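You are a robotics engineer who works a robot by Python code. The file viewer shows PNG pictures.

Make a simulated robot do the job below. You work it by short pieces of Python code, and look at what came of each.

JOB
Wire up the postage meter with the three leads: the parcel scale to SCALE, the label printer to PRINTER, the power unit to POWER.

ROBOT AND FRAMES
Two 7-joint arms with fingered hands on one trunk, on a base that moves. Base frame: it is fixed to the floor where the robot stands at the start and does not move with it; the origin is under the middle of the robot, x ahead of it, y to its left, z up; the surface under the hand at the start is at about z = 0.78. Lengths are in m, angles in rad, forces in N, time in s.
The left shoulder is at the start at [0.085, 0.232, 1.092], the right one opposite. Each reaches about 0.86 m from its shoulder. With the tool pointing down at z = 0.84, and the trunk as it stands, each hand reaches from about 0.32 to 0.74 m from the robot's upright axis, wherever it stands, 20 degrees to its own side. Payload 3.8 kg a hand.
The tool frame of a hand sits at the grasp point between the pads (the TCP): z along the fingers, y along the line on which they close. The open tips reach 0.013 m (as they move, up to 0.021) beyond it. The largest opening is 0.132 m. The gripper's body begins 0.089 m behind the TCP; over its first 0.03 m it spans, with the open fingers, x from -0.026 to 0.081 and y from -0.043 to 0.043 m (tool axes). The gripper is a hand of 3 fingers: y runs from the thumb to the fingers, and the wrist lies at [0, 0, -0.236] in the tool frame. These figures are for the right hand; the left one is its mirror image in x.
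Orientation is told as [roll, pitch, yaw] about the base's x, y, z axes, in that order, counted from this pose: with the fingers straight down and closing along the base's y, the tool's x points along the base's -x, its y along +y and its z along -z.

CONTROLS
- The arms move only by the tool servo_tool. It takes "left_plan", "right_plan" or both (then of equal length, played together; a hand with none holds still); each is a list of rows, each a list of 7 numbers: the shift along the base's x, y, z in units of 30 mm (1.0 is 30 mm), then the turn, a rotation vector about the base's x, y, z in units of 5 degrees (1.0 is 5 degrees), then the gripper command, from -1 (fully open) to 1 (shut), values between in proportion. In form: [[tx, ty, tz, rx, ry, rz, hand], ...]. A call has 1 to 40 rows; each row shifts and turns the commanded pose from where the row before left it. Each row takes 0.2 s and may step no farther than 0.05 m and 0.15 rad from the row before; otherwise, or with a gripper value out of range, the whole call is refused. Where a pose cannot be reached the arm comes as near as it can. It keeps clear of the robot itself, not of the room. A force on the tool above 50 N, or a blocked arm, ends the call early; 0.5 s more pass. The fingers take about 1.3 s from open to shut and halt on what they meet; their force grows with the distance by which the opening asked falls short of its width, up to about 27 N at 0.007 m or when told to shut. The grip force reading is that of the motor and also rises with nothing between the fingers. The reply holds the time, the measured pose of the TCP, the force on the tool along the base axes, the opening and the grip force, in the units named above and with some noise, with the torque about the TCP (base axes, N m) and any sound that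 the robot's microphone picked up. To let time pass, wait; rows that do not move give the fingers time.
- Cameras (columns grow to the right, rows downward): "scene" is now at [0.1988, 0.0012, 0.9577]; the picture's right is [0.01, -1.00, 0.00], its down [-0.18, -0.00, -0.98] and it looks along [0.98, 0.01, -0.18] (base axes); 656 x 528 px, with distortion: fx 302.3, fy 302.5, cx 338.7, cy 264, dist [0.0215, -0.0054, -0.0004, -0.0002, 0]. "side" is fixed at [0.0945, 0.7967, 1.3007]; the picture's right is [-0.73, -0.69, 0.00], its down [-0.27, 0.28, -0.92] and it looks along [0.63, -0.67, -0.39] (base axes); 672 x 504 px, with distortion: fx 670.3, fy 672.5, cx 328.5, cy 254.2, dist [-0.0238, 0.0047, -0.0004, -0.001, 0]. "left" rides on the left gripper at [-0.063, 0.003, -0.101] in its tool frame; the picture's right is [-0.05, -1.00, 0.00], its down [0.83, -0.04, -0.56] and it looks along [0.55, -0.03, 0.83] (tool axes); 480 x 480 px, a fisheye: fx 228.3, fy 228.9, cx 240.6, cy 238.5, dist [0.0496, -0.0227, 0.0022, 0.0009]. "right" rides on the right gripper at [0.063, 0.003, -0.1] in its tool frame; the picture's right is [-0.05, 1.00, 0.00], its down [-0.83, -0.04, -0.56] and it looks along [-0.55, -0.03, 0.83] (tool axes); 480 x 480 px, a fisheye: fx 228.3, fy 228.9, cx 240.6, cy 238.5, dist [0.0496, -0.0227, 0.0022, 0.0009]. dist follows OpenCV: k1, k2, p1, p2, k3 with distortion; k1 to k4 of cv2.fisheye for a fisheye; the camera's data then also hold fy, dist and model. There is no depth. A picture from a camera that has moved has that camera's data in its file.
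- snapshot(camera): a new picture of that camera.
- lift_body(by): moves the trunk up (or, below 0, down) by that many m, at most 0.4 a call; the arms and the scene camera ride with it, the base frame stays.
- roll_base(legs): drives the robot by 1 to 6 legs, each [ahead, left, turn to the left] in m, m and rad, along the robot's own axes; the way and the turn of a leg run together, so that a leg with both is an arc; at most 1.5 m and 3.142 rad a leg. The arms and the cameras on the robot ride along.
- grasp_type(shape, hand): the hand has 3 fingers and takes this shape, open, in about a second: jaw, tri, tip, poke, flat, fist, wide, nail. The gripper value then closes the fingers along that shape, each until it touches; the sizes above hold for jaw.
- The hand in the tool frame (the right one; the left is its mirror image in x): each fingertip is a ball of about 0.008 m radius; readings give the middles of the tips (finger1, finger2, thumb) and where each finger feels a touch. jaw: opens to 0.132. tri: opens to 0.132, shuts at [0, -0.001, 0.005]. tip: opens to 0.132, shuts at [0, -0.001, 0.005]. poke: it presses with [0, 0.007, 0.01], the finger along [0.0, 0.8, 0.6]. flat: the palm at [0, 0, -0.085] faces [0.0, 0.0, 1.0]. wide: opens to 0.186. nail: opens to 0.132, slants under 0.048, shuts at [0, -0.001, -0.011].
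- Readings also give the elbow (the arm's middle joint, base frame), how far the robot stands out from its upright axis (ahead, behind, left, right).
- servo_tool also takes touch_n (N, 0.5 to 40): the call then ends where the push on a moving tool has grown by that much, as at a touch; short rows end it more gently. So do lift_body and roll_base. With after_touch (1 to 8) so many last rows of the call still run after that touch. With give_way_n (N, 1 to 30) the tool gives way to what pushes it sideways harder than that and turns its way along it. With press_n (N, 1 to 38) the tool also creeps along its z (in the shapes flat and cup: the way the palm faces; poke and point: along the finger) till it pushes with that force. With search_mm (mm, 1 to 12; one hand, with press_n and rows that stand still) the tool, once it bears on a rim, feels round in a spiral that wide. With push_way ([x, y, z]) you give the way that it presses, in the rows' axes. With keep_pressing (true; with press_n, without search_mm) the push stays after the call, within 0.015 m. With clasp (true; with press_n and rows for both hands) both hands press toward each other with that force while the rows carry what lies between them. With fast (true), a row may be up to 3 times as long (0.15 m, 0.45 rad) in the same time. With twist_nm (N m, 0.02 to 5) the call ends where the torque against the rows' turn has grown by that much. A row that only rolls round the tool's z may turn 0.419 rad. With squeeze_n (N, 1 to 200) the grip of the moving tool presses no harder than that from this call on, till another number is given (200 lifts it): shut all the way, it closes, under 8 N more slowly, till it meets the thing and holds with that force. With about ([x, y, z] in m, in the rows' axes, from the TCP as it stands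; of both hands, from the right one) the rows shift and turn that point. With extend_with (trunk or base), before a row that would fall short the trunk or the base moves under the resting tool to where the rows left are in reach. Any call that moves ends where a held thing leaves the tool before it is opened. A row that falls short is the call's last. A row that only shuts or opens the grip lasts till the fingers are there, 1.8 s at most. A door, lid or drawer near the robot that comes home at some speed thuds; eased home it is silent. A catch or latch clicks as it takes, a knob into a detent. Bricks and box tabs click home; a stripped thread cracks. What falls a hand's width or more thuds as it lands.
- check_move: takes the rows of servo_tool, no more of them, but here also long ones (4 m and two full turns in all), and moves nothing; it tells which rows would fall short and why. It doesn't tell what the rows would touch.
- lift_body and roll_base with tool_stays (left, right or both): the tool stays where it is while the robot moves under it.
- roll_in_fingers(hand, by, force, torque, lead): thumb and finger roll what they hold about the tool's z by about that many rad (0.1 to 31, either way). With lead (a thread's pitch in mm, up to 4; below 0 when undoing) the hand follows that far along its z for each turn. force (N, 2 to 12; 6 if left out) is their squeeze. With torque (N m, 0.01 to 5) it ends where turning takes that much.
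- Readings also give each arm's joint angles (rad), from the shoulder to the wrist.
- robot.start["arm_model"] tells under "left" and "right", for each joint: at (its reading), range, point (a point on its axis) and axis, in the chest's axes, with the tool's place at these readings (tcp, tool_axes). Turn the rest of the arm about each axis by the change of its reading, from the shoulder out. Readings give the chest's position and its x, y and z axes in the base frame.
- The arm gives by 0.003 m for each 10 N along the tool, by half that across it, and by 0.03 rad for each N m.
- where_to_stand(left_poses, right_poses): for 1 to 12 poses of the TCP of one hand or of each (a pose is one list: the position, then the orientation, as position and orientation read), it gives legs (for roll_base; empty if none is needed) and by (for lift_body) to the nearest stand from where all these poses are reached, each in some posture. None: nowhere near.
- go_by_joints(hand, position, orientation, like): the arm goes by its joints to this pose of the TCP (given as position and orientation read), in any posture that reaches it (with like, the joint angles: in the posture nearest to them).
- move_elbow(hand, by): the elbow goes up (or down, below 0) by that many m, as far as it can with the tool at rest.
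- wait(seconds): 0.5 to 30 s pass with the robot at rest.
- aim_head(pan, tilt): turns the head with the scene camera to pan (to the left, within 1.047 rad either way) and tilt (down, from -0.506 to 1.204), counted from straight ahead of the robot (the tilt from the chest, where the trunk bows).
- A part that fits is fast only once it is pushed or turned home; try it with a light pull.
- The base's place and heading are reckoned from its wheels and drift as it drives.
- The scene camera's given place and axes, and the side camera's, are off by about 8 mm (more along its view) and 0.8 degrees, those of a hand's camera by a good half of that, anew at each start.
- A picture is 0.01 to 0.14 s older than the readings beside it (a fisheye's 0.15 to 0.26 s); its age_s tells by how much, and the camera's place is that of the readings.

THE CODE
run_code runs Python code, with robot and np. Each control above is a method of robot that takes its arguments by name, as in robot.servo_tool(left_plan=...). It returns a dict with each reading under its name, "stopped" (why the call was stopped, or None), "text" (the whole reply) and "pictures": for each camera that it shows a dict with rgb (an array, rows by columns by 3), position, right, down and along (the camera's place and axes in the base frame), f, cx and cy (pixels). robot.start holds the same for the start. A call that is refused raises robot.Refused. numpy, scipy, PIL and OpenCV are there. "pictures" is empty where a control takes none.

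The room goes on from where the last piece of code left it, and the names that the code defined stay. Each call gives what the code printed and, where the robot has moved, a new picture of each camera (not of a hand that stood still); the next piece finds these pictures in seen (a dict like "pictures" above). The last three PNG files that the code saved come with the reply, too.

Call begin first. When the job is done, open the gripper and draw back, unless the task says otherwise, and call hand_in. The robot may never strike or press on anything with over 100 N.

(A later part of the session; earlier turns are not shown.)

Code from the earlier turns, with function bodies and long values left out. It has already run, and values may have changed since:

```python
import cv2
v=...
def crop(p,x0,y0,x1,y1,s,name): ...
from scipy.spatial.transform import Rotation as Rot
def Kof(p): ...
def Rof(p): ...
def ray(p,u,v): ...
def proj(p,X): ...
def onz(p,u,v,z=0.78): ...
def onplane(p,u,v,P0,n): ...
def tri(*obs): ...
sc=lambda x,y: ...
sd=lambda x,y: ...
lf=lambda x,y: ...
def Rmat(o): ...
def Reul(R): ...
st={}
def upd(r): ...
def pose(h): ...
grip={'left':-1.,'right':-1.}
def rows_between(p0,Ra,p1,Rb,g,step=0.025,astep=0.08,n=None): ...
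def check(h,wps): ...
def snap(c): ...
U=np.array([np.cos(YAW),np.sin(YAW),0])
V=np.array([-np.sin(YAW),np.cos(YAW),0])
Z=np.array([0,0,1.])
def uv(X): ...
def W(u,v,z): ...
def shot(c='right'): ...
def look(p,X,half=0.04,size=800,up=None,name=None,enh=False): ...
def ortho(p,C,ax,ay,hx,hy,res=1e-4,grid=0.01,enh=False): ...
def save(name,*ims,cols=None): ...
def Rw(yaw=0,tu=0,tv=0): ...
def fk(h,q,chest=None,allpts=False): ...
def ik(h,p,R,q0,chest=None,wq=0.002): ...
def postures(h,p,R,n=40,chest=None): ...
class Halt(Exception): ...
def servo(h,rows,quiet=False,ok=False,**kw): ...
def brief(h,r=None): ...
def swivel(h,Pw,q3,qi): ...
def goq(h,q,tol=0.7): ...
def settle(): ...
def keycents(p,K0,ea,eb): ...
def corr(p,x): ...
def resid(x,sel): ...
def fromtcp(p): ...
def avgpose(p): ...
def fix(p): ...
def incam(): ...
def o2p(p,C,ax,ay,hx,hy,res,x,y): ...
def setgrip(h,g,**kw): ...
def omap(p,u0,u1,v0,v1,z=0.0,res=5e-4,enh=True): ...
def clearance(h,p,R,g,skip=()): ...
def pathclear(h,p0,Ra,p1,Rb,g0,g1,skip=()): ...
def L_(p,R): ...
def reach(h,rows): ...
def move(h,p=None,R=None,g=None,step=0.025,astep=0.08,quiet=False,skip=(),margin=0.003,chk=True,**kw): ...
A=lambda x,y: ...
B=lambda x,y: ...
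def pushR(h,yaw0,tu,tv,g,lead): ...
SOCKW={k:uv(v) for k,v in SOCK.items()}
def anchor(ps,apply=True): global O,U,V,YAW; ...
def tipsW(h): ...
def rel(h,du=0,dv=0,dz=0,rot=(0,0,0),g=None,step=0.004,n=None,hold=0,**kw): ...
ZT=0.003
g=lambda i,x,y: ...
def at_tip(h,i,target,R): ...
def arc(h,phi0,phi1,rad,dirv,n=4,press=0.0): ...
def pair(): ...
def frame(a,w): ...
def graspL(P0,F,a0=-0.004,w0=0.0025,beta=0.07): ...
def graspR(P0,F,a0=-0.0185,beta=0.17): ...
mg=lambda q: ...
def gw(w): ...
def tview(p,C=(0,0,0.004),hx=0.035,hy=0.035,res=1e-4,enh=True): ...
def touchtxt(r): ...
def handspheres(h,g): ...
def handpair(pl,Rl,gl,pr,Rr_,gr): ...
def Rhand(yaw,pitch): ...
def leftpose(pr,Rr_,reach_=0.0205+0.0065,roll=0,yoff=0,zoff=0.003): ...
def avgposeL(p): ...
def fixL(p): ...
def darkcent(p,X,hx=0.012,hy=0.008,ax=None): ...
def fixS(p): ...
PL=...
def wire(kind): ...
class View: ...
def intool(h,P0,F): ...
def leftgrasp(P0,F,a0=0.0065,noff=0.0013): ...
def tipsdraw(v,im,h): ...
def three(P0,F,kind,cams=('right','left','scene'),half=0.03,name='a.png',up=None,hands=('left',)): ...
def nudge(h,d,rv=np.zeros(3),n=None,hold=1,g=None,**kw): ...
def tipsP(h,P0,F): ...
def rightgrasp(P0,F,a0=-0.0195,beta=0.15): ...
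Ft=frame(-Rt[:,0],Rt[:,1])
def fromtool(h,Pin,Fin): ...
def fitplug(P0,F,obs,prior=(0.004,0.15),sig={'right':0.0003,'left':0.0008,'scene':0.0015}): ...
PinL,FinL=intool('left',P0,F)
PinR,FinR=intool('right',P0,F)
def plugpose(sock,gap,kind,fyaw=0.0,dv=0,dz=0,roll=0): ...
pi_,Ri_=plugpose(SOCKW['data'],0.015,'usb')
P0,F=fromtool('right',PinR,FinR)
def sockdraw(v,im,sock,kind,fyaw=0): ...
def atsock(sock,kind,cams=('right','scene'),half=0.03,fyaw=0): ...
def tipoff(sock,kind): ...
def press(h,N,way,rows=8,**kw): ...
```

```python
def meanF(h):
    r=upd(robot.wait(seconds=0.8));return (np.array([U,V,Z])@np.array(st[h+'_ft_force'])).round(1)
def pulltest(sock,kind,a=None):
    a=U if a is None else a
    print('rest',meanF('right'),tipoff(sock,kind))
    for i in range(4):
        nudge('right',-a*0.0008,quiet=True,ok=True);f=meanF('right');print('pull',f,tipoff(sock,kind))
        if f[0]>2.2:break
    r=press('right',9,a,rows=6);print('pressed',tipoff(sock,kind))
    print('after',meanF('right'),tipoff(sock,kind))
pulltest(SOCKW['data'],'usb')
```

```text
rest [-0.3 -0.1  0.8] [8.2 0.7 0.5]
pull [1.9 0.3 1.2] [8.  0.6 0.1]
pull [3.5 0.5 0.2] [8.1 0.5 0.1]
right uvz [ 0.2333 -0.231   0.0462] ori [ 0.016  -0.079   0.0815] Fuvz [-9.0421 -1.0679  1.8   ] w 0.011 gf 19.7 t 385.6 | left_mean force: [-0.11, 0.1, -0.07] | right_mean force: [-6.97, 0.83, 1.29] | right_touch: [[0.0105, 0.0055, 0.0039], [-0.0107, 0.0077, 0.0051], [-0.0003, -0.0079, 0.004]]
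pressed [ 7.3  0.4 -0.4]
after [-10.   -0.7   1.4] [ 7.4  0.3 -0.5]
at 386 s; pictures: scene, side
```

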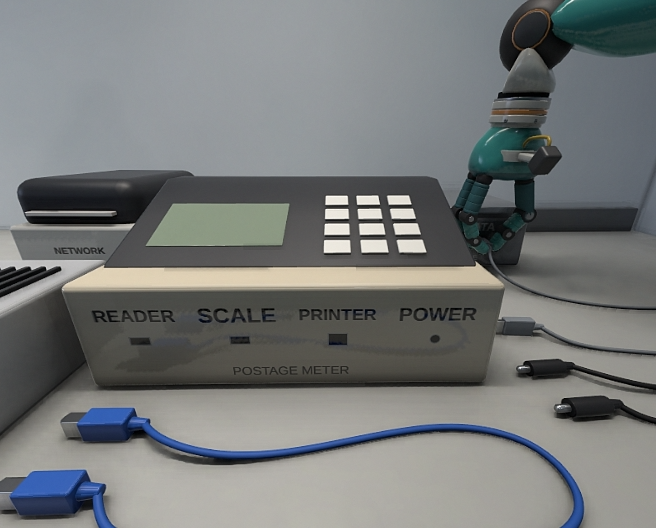

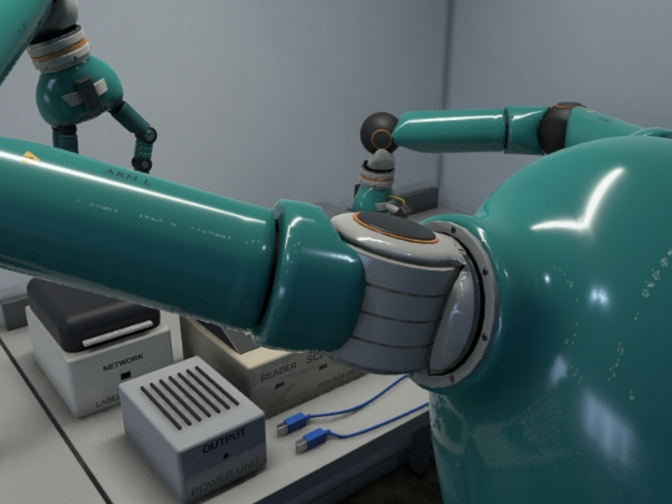

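```python
def unload(h,tol=1.5):
    for i in range(4):
        f=meanF(h)
        if np.abs(f).max()<tol:break
        nudge(h,(f[0]*U+f[1]*V+f[2]*Z)*0.00028,quiet=True,ok=True)
    print('unloaded',f)
def letgo(back=0.008,up=0.05,w=0.032,a=None):
    a=U if a is None else a
    unload('right')
    servo('right',[[0,0,0,0,0,0,gw(w)]]*4,quiet=True)
    nudge('right',-a*back*0.4+Z*0.002,quiet=True,hold=0)
    return nudge('right',-a*back*0.6+Z*up,n=6)
r=letgo()
r=move('right',W(0.215,-0.275,0.075),Rw(1.0,0.2,0));settle();p=fix(shot())
Ft=frame(U,V);v=View(p,W(*SOCKW['data'])-U*0.015,half=0.04,up=Z)
save('a.png',v.im,v.drawn(W(*SOCKW['data'])-U*0.0005,Ft,'usb'))
```

```text
unloaded [-1.1  0.   0.8]
right uvz [ 0.2262 -0.2302  0.0985] ori [ 0.014  -0.083   0.0805] Fuvz [0.  0.  0.1] w 0.032 gf 0.1 t 395.2
Traceback (most recent call last):
  File "code67", line 15, in <module>
    r=move('right',W(0.215,-0.275,0.075),Rw(1.0,0.2,0));settle();p=fix(shot())
  File "code30", line 11, in move
    if c[0]<min(margin,c0[0]-0.0005): raise Halt('clearance %s'%(c,))
                                      ^^^^^^^^^^^^^^^^^^^^^^^^^^^^^^^
Halt: clearance (np.float64(0.002308508369225524), 'scale', array([ 0.   , -0.036, -0.028]), np.float64(1.0))
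at 395 s; pictures: scene, right, side
```

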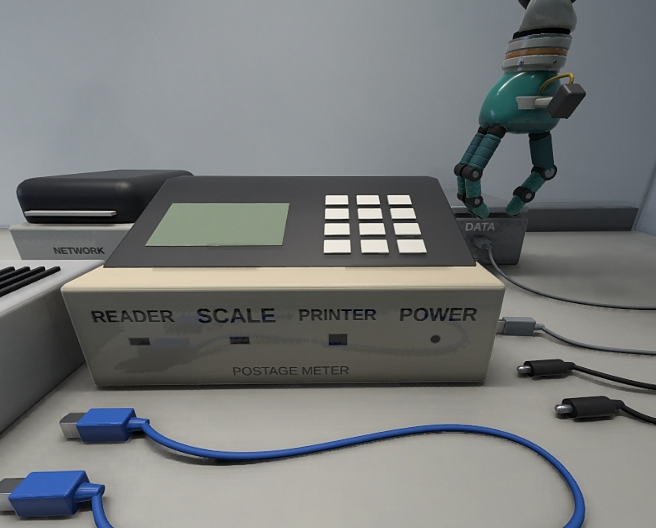

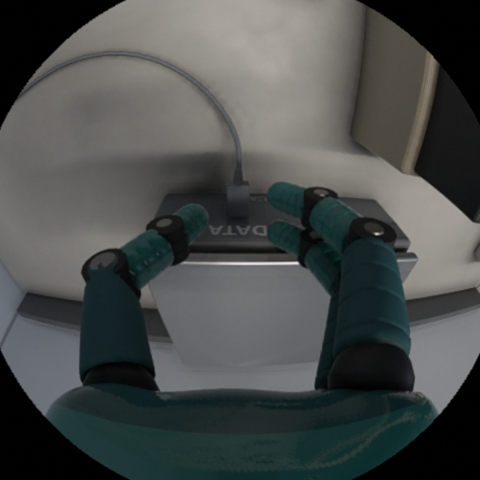

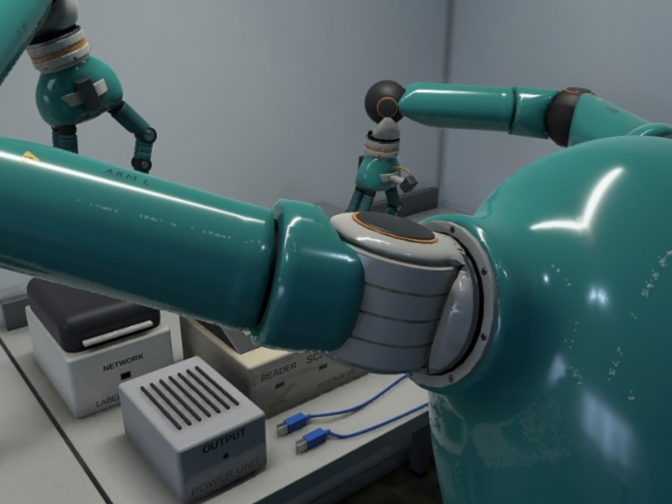

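```python
r=move('right',W(0.205,-0.25,0.12),Rw(0.3,0.1,0))
r=move('right',W(0.205,-0.255,0.075),Rw(1.35,0.3,0));settle();p=fix(shot())
Ft=frame(U,V);v=View(p,W(*SOCKW['data'])-U*0.015,half=0.04,up=Z)
save('a.png',v.im,v.drawn(W(*SOCKW['data'])-U*0.0005,Ft,'usb'))
r=move('right',W(0.12,-0.32,0.17),Rw(0.6,0,0));settle();p=fix(shot())
save('b.png',omap(p,-0.13,0.3,-0.65,-0.05,z=ZT))
```

```text
right uvz [ 0.2065 -0.2516  0.1191] ori [ 0.098  -0.033   0.2925] Fuvz [-0.6832  0.5032 -1.    ] w 0.032 gf 0.0 t 396.4
right uvz [ 0.2048 -0.253   0.0759] ori [ 0.068  -0.291   1.3435] Fuvz [-0.7821  0.4883 -1.    ] w 0.032 gf 0.0 t 399.6
right uvz [ 0.119  -0.3232  0.1686] ori [-0.005   0.001   0.6015] Fuvz [-0.5543  0.3205  1.    ] w 0.032 gf 0.0 t 402.6
at 403 s; pictures: scene, right, side, a.png, b.png
```

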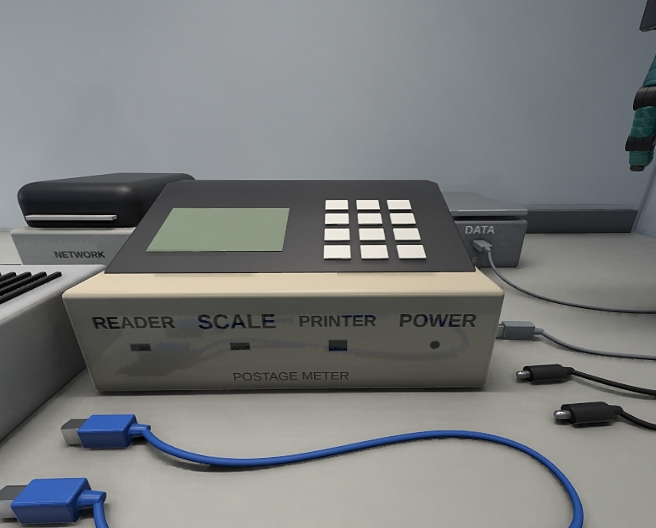

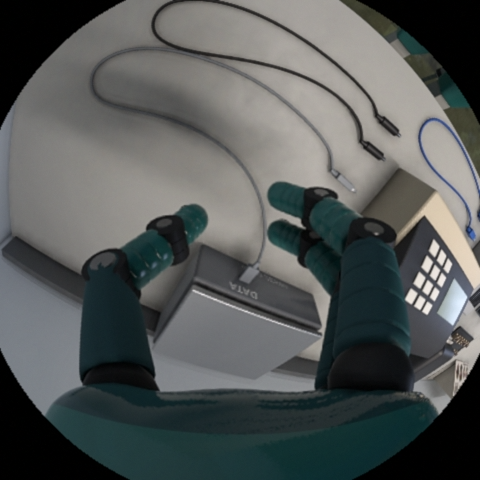

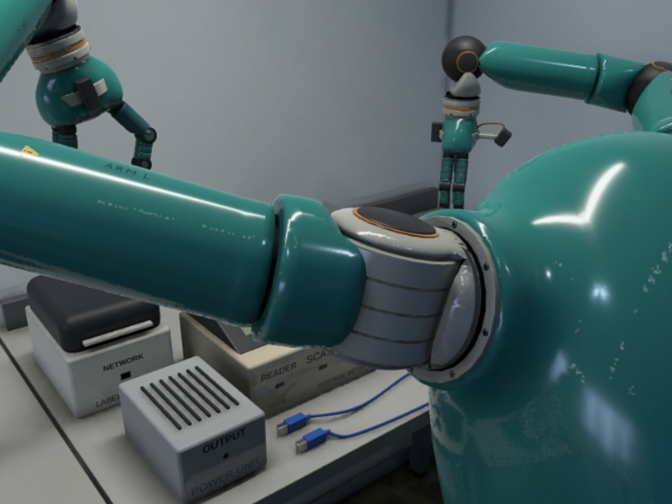

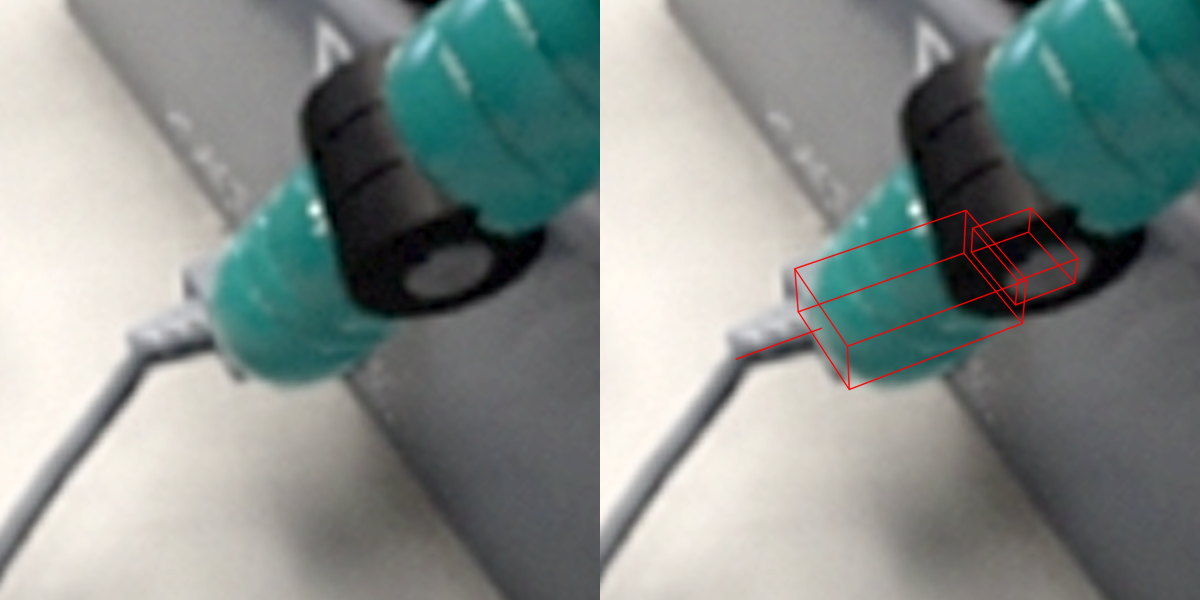

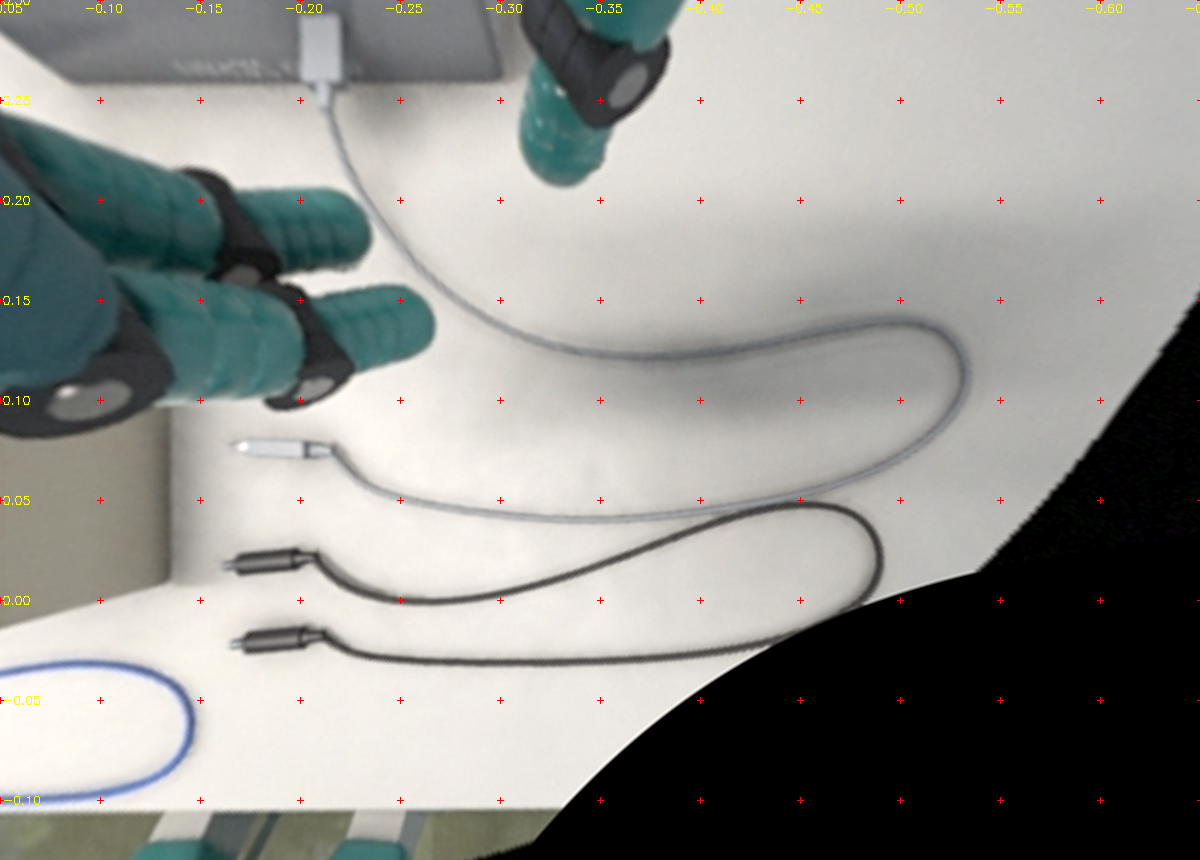

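```python
r=move('right',W(0.13,-0.2,0.22),Rw(0.8))
r=upd(robot.roll_base(legs=[[-0.09,0,0]]));brief('right',r)
ps=[]
for pos,R in [(W(0.05,-0.12,0.19),Rw(np.pi/2)),(W(0.04,-0.06,0.18),Rw(0.3)),(W(0.02,-0.06,0.18),Rw(0,0,-0.4))]:
    r=move('right',pos,R,g=-0.4);settle();ps.append(fix(shot()))
anchor(ps)
r=move('right',W(0.06,-0.21,0.17),Rw(np.pi/2),g=gw(0.03))
r=move('right',W(0.075,-0.203,0.05),Rw(np.pi/2));settle();p1=fix(shot())
save('a.png',omap(p1,0.04,0.11,-0.25,-0.15,z=ZT+0.016,res=1e-4))
```

```text
right uvz [ 0.1282 -0.1978  0.2209] ori [0.     0.003  0.7975] Fuvz [-1.1026 -0.0661  0.    ] w 0.032 gf 0.1 t 404.8
right uvz [ 0.0407 -0.1966  0.2212] ori [-0.002  -0.005   0.8005] Fuvz [ 0.06   -0.3955  0.3   ] w 0.032 gf 0.0 t 406.2
right uvz [ 0.0503 -0.1206  0.1883] ori [0.004  0.006  1.5695] Fuvz [-0.4883 -0.7821 -1.    ] w 0.09 gf 0.0 t 408.6
right uvz [ 0.0414 -0.058   0.1807] ori [-0.007  -0.005   0.2965] Fuvz [-0.4943 -0.075   1.1   ] w 0.09 gf 0.0 t 412.6
right uvz [ 0.0187 -0.0622  0.1796] ori [ 0.     -0.4     0.0005] Fuvz [ 0.4166 -0.746   0.    ] w 0.09 gf 0.1 t 415.0
keypad shift [-0.0003  0.0003 -0.0011  0.0001] rms 0.33 [12, 12, 12]
right uvz [ 0.0611 -0.2072  0.1688] ori [ 0.004  -0.004   1.5714] Fuvz [-0.4794 -0.1738  0.    ] w 0.0311 gf 0.0 t 420.0
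right uvz [ 0.0752 -0.2039  0.0499] ori [-0.001  -0.001   1.5694] Fuvz [-0.1588  0.3805  0.    ] w 0.0312 gf 0.1 t 421.6
at 422 s; pictures: scene, right, left, side, a.png
```

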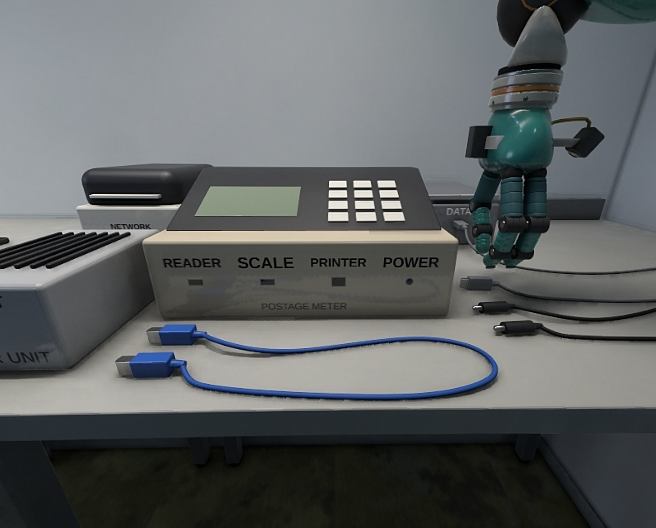

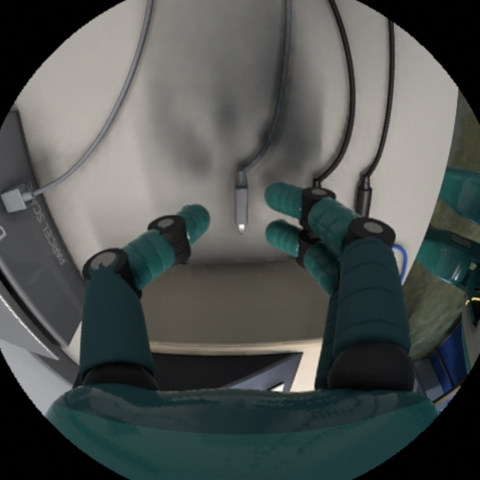

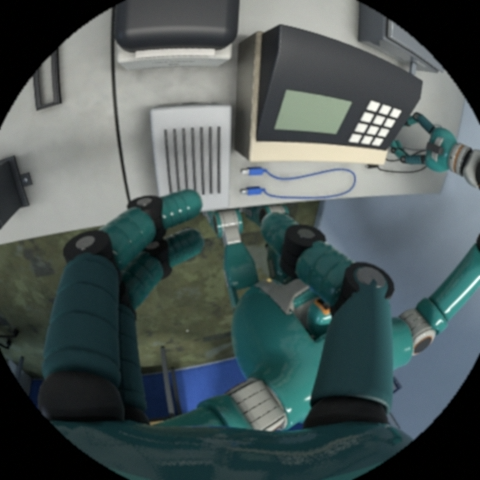

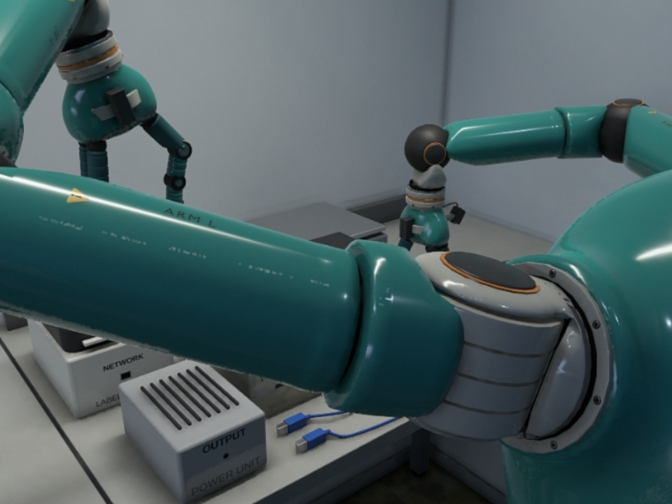

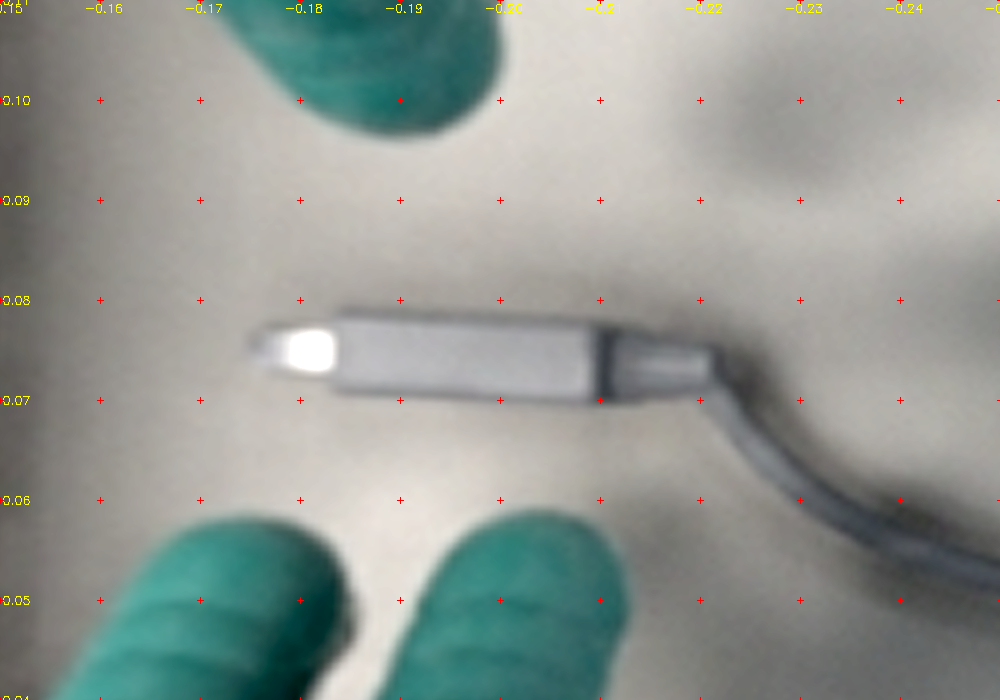

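```python
def goto(h,p,R,tol=0.0012,**kw):
    r=move(h,p,R,quiet=True,**kw);settle()
    e=np.array(p)-pose(h)[0]
    if np.linalg.norm(e)>tol and not r['stopped']:
        r=nudge(h,e*0.8,hold=2,quiet=True)
    brief(h,r);return r
def pickflat(front,yaw,a0=0.021,zc=0.0155,sq=10):
    a=U*np.cos(yaw)+V*np.sin(yaw);R=Rw(yaw);c=W(front[0],front[1],0)-a*a0
    move('right',c+Z*(ZT+0.03),R,step=0.008,quiet=True)
    goto('right',c+Z*(ZT+zc),R,step=0.003,skip=('table',),touch_n=3,ok=True)
    pa=shot()
    r=setgrip('right',1.0,squeeze_n=sq);r=nudge('right',[0,0,0],hold=3);print(st['right_fingertips'])
    if 'right_touch' not in r['text']: raise Halt('nothing in the fingers')
    Pin,Fin=intool('right',W(front[0],front[1],ZT+0.008),frame(a,Z))
    r=rel('right',dz=0.05,step=0.008,quiet=True)
    save('b.png',*[tview(p,(0,0,0),0.025,0.035) for p in (pa,shot())])
    return Pin,Fin
PinR,FinR=pickflat((0.0748,-0.1837),np.pi/2-0.04)
HP=W(0.05,-0.19,0.175);HR=Rhand(1.35,0.55)
r=move('right',W(0.065,-0.215,0.13),Rhand(1.45,0.3),step=0.015)
r=move('right',HP,HR,step=0.015)
r=move('left',W(0.07,0.05,0.26),Rw(1.35,-0.9,0),g=gw(0.02))
pl_,Rl_=leftpose(*pose('right'),reach_=0.07,zoff=0.008)
r=move('left',pl_,Rl_);settle()
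P0,F=fromtool('right',PinR,FinR)
vs=three(P0,F,'usb',hands=())
```

```text
right uvz [ 0.0735 -0.2046  0.0178] ori [0.003  0.004  1.5344] Fuvz [ 0.4944  0.0749 -0.2   ] w 0.0312 gf 0.1 t 424.8
right uvz [ 0.0738 -0.2058  0.0186] ori [0.003  0.004  1.5344] Fuvz [-0.5393  0.2217  1.2   ] w 0.0048 gf 10.1 t 427.6 | left_mean force: [0.05, -0.23, -0.04] | right_mean force: [-0.12, -0.06, 0.85] | right_touch: [[0.0091, 0.0005, 0.0074], [-0.0117, 0.0056, 0.004], [0.0011, -0.0058, 0.0035]]
[[0.0123, 0.0055, 0.0047], [-0.0118, 0.0109, 0.0053], [-0.0001, -0.0116, 0.0036]]
right uvz [ 0.0667 -0.2153  0.1313] ori [ 0.003  -0.306   1.4454] Fuvz [-0.8988 -0.7431 -0.8   ] w 0.0037 gf 9.6 t 430.7 | right_touch: [[0.0074, 0.0009, 0.011], [-0.0115, 0.004, 0.0022], [-0.001, -0.0049, 0.0041]]
right uvz [ 0.0476 -0.1902  0.1727] ori [ 0.001  -0.544   1.3564] Fuvz [-0.2577  0.3655 -0.5   ] w 0.0037 gf 9.9 t 431.8 | right_touch: [[0.0069, 0.0012, 0.0126], [-0.0115, 0.0031, 0.0033], [-0.0004, -0.0046, 0.0054]]
left uvz [0.069  0.0508 0.2597] ori [-0.267   0.871   1.2284] Fuvz [ 0.4494  0.3715 -0.5   ] w 0.0198 gf 0.1 t 436.1 | right_touch: [[0.007, 0.0011, 0.0115], [-0.0122, 0.0045, 0.0028], [-0.0022, -0.0053, 0.0038]]
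left uvz [ 0.0646 -0.1227  0.2041] ori [-0.002   1.029   1.3494] Fuvz [-0.5004  0.6322  0.6   ] w 0.0198 gf 0.1 t 438.1 | right_touch: [[0.0066, 0.0014, 0.0127], [-0.0105, 0.0042, 0.0028], [-0.002, -0.0046, 0.0054]]
at 439 s; pictures: scene, right, left, side, b.png, a.png
```

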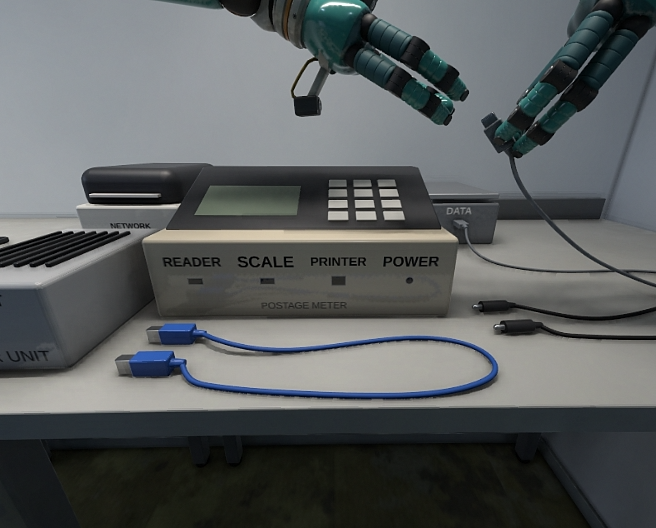

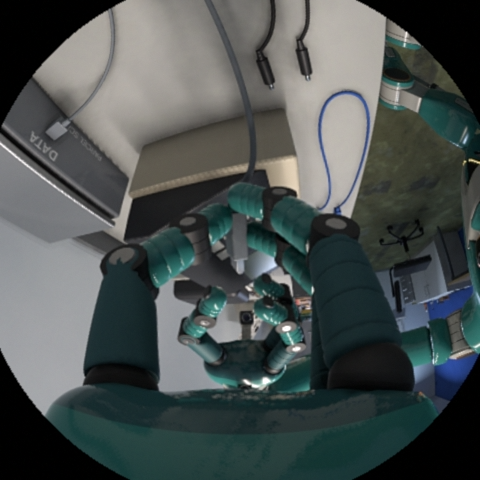

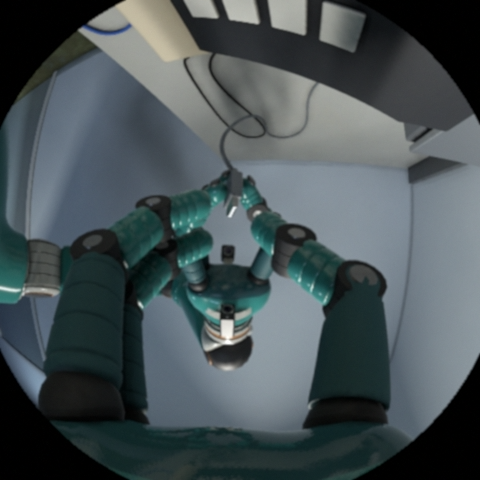

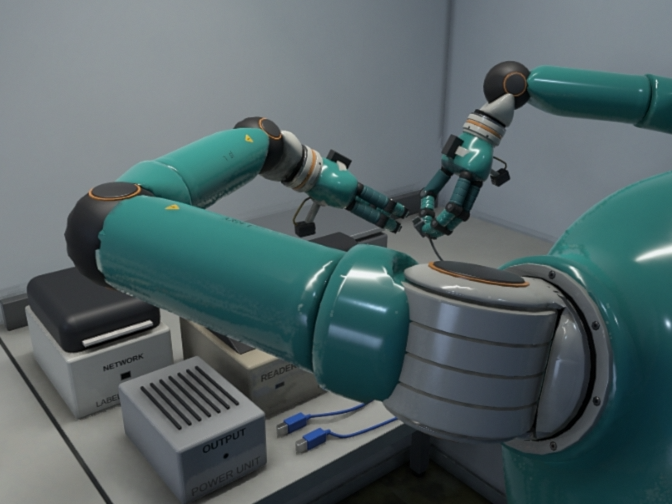

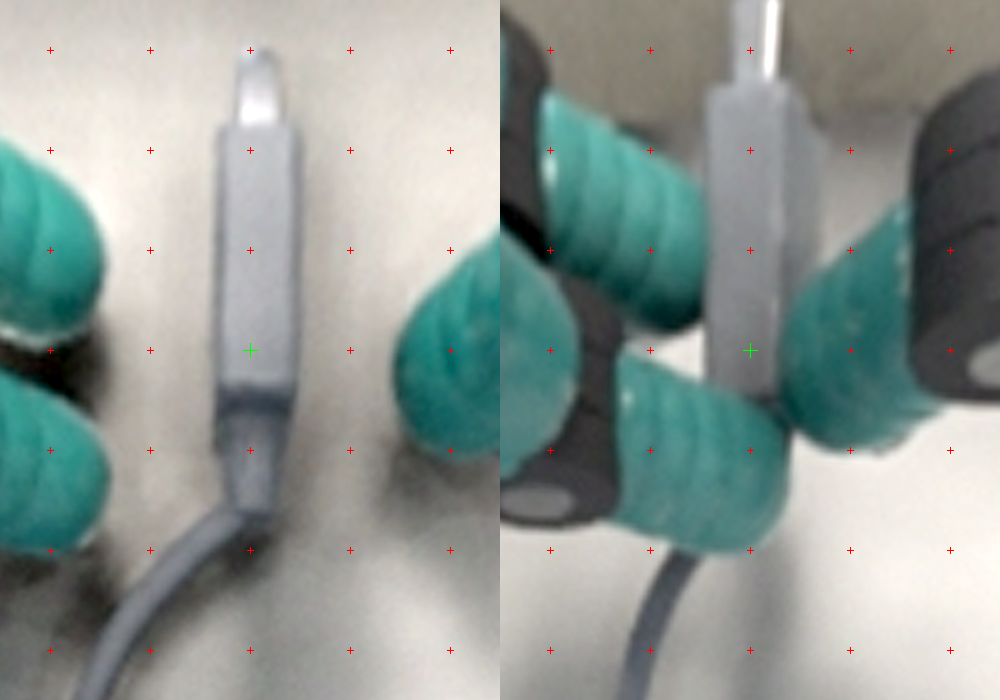

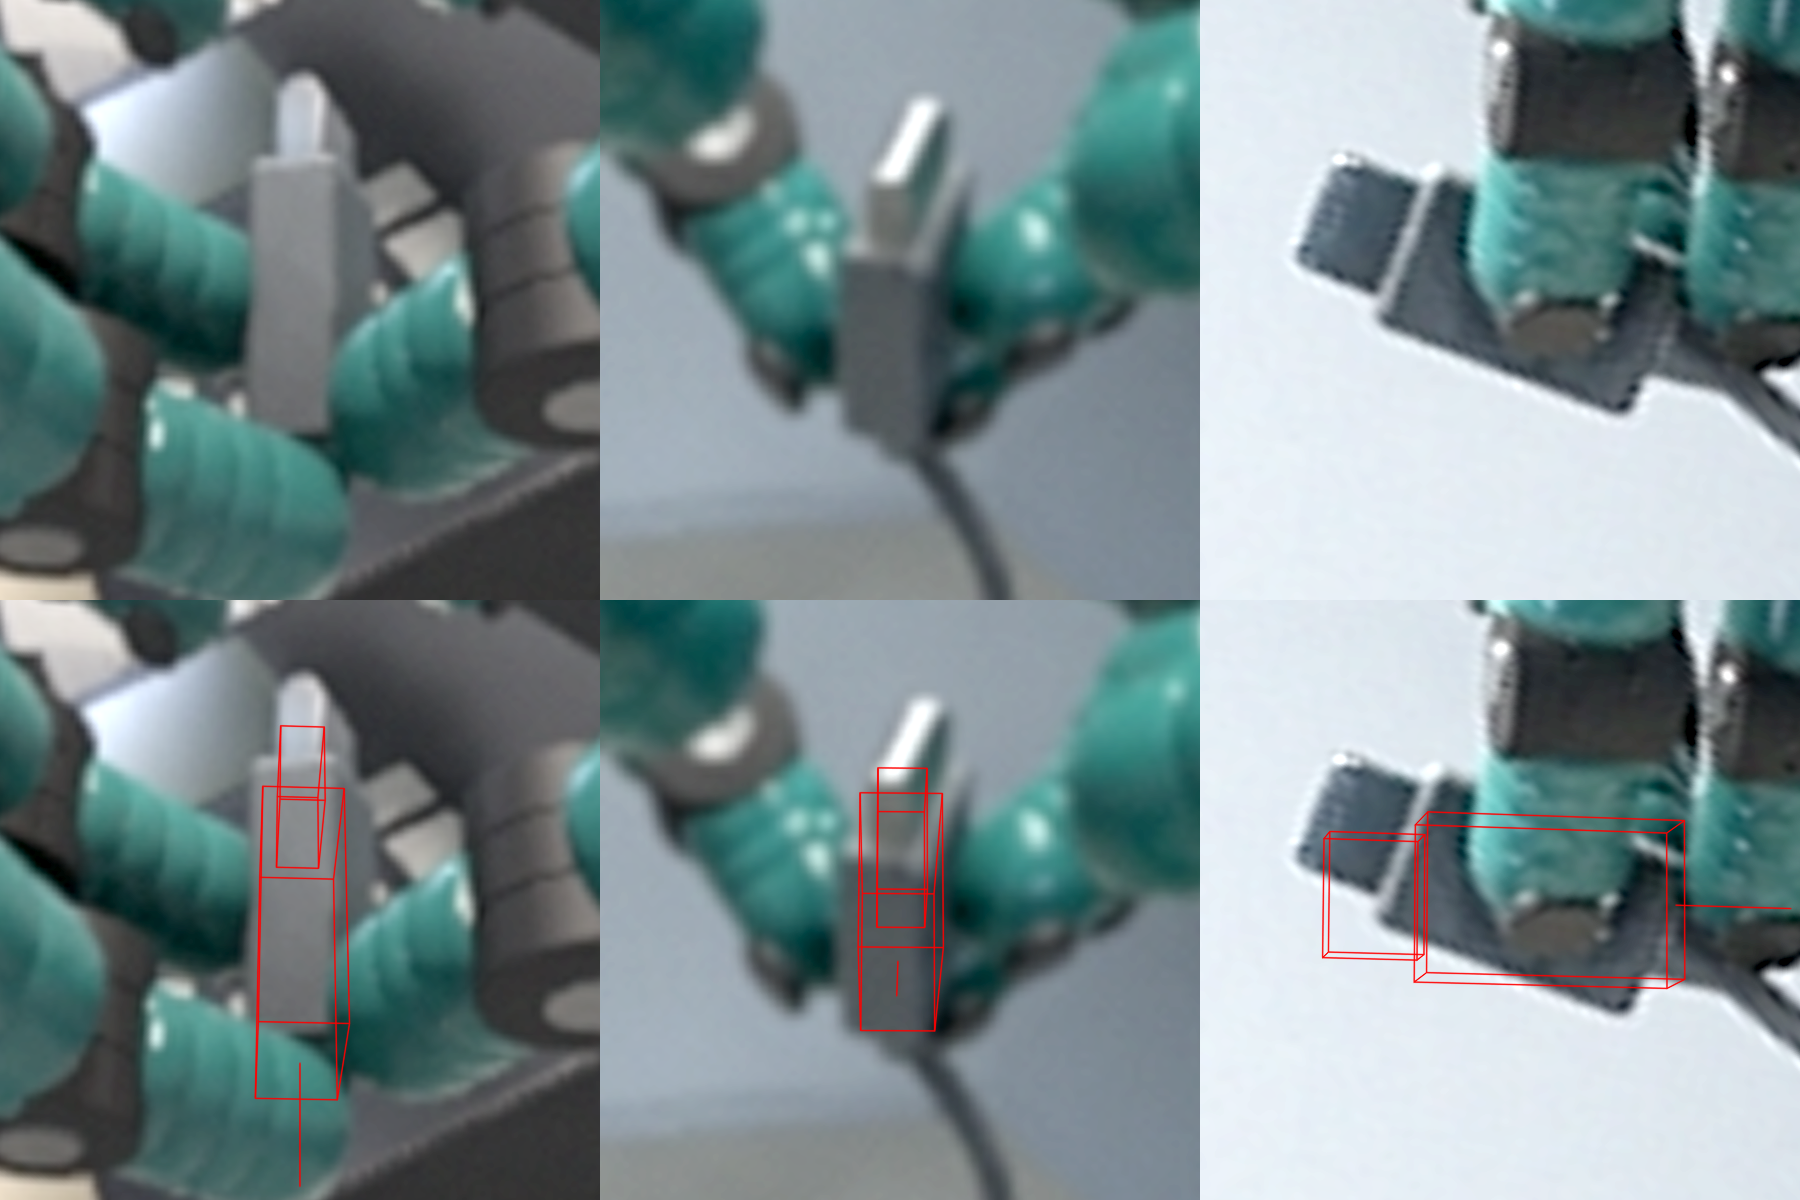

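```python
vR,vL,vS=vs
P0,F=fitplug(P0,F,[(vR,(0,8,-4),(255,160)),(vR,(0,8,4),(333,158)),(vR,(-26,8,-4),(246,428)),(vR,(-26,8,4),(326,432)),(vR,(9.5,5.5,0),(302,74)),(vR,(0,-8,4),(375,215)),
 (vL,(0,-8,4),(245,255)),(vL,(0,-8,-4),(320,272)),(vL,(-26,-8,4),(243,422)),(vL,(-26,-8,-4),(312,455)),(vL,(0,8,-4),(368,175)),(vL,(9.5,5.5,0),(328,100)),(vL,(9.5,-5.5,0),(287,183)),
 (vS,(0,8,-4),(243,178)),(vS,(0,-8,-4),(180,322)),(vS,(-26,-8,-4),(425,412)),(vS,(-26,8,-4),(483,265)),(vS,(9.5,6,-1),(143,160)),(vS,(9.5,-6,-1),(97,265))],prior=(0.01,0.6))
PinR,FinR=intool('right',P0,F);print(PinR,FinR)
print(tipsP('right',P0,F))
pl_,Rl_=leftgrasp(P0,F)
print('pair clearance',handpair(pl_,Rl_,gw(0.011),*pose('right'),0.9))
pr_,Rr_=pose('right')
print([(F.T@(pr_+Rr_@np.array(t)-P0)*1000).round(1) for t in ([-0.012,0.021,-0.0185],[-0.012,0.042,-0.045])])
```

```text
fit shift [1.8 5.7 1.2] turn a,w,n [-19.2  -3.2  18.6] view offs [ 0.2 -0.1  1.8  0.5  0.8  0.1] res mm [-0.3  0.3 -0.  -0.2 -0.1  0.5  0.4 -0.2 -0.1  0.3 -0.1 -0.8 -0.8  0.3 -0.2  0.8  0.   0.3  0.3 -0.9  0.4 -0.9 -0.1  0.1 -0.1 -0.4 -0.4 -0.3  0.2  0.2 -0.1
  0.1  0.   0.1 -0.1 -0.5  0.2  0.2]
[-0.0239 -0.0014  0.0018] [[-0.9455  0.3055  0.1124]
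 [-0.0035  0.3357 -0.942 ]
 [-0.3255 -0.8911 -0.3163]]
[[-36.2, 9.7, -0.1], [-12.1, 4.2, -9.6], [-22.8, 2.6, 11.9]]
pair clearance -0.00228403207944718
[array([ -4.7,  29.2, -13.3]), array([  3.8,  59.9, -24.7])]
at 439 s; pictures: none, as the robot has not moved
```

```python
print(PinL,FinL)
def leftgrasp2(P0,F,tilt=20,y0=-0.0005,z0=0.0113):
    t=np.radians(tilt);Fin=np.array([[0,1,0],[np.sin(t),0,-np.cos(t)],[-np.cos(t),0,-np.sin(t)]]);Pin=np.array([0,y0,z0])
    R=F@Fin.T;return P0-R@Pin,R
pl_,Rl_=leftgrasp2(P0,F)
print('pair',handpair(pl_,Rl_,gw(0.011),*pose('right'),0.9),clearance('left',pl_,Rl_,0.8))
setgrip('left',gw(0.012))
r=move('left',pl_-Rl_[:,2]*0.03,Rl_,step=0.01)
r=goto('left',pl_-Rl_[:,2]*0.012,Rl_,step=0.004,tol=0.001)
P0,F=fromtool('right',PinR,FinR);print(tipsP('left',P0,F))
vs=three(P0,F,'usb')
```

```text
[-0.0005  0.0017  0.0119] [[-0.005   0.9999  0.0105]
 [ 0.3205  0.0116 -0.9472]
 [-0.9472 -0.0014 -0.3206]]
pair 0.0018573391006427575 (np.float64(0.06780327802641653), 'meter', array([-0.012,  0.015,  0.004]))
left uvz [ 0.0734 -0.1532  0.2172] ori [0.08   0.648  0.9154] Fuvz [ 0.5393 -0.2217  0.5   ] w 0.0115 gf 0.0 t 441.8 | right_touch: [[0.0068, 0.0003, 0.0115], [-0.01, 0.0033, 0.0029], [-0.0013, -0.0046, 0.0048]]
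left uvz [ 0.0659 -0.1598  0.2024] ori [0.078  0.649  0.9184] Fuvz [-0.2877  0.5633  0.2   ] w 0.0115 gf 0.1 t 444.2 | left_mean force: [0.57, -0.13, -0.23] | right_mean force: [0.0, 0.07, -0.2] | right_touch: [[0.0068, 0.0018, 0.0124], [-0.0105, 0.0049, 0.0029], [-0.0005, -0.0057, 0.006]]
[[20.7, -12.7, -7.2], [21.7, 11.0, -6.2], [12.5, -1.0, 20.8]]
at 444 s; pictures: scene, left, side, a.png
```

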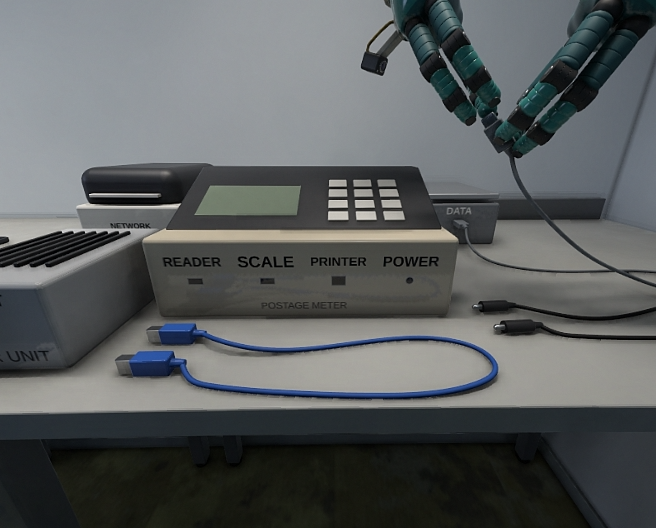

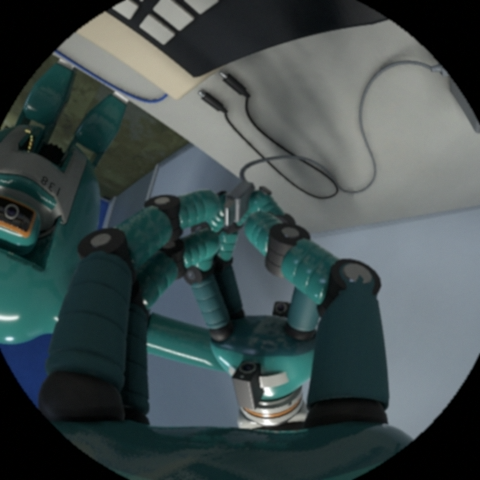

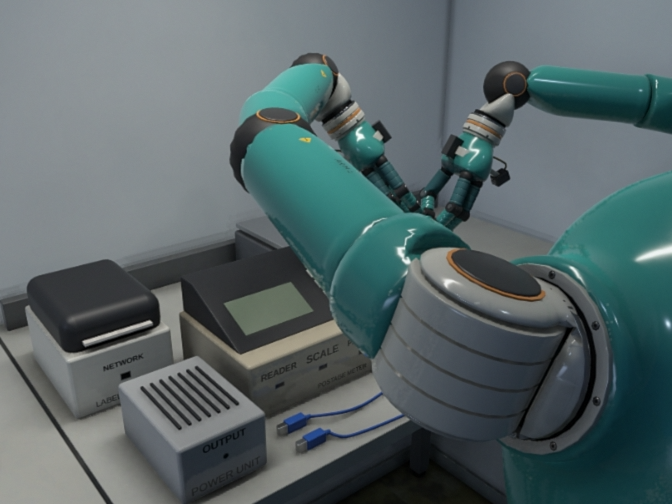

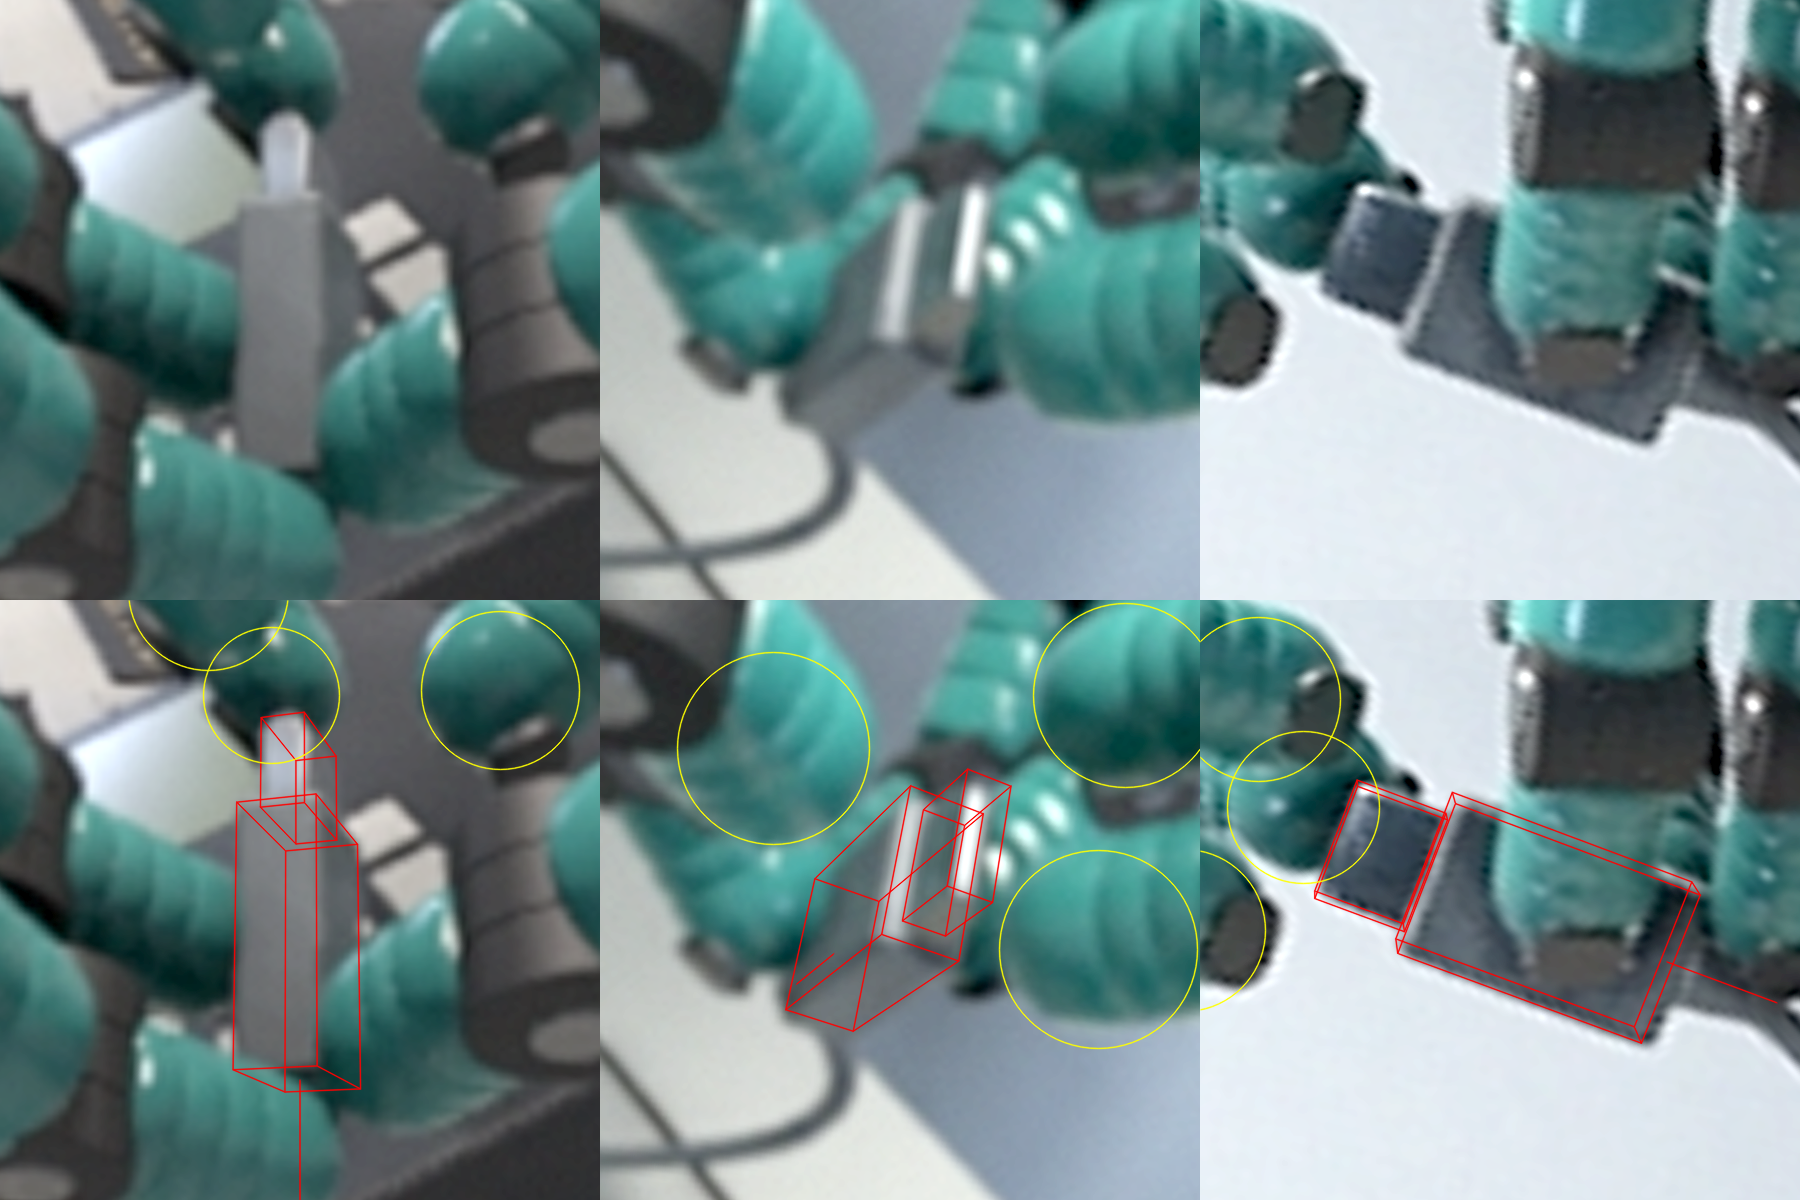

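```python
def leftpinch(P0,F,target=(0.0,-0.0005,0.0113),sq=9):
    for it in range(3):
        Pin,_=intool('left',P0,F);e=Pin-np.array(target)
        if it and np.abs(e).max()<0.0009: break
        r=nudge('left',pose('left')[1]@e*(1.0 if it==0 else 0.7),n=max(1,int(np.linalg.norm(e)/0.002)),hold=2,quiet=True)
        print((intool('left',P0,F)[0]*1000).round(1),tipsP('left',P0,F),touchtxt(r)[:1] if 'left_touch' in r['text'] else '',st['left_ft_force'])
    r=setgrip('left',1.0,squeeze_n=sq);r=nudge('left',[0,0,0],hold=3);print(tipsP('left',P0,F))
leftpinch(P0,F)
vs=three(P0,F,'usb')
```

```text
[ 0.  -0.2 10.4] [[9.2, -12.1, -11.9], [10.0, 11.6, -11.2], [1.0, -0.3, 15.9]]  [0.1, -0.1, 0.1]
left uvz [ 0.0592 -0.1655  0.1931] ori [0.07   0.641  0.9104] Fuvz [0.0479 1.0187 0.8   ] w 0.0 gf 8.9 t 448.0 | left_mean force: [0.71, -0.05, 0.57] | left_touch: [[-0.0062, 0.005, 0.0075], [0.0057, 0.0052, 0.005], [-0.0002, -0.0016, 0.0071]] | right_mean force: [-0.55, -0.3, -0.68] | right_touch: [[0.007, 0.0017, 0.0124], [-0.0109, 0.004, 0.0024], [-0.0013, -0.0049, 0.0044]]
[[7.4, -11.2, -4.7], [7.1, 12.8, -5.1], [5.4, 1.2, 8.1]]
at 448 s; pictures: scene, left, side, a.png
```

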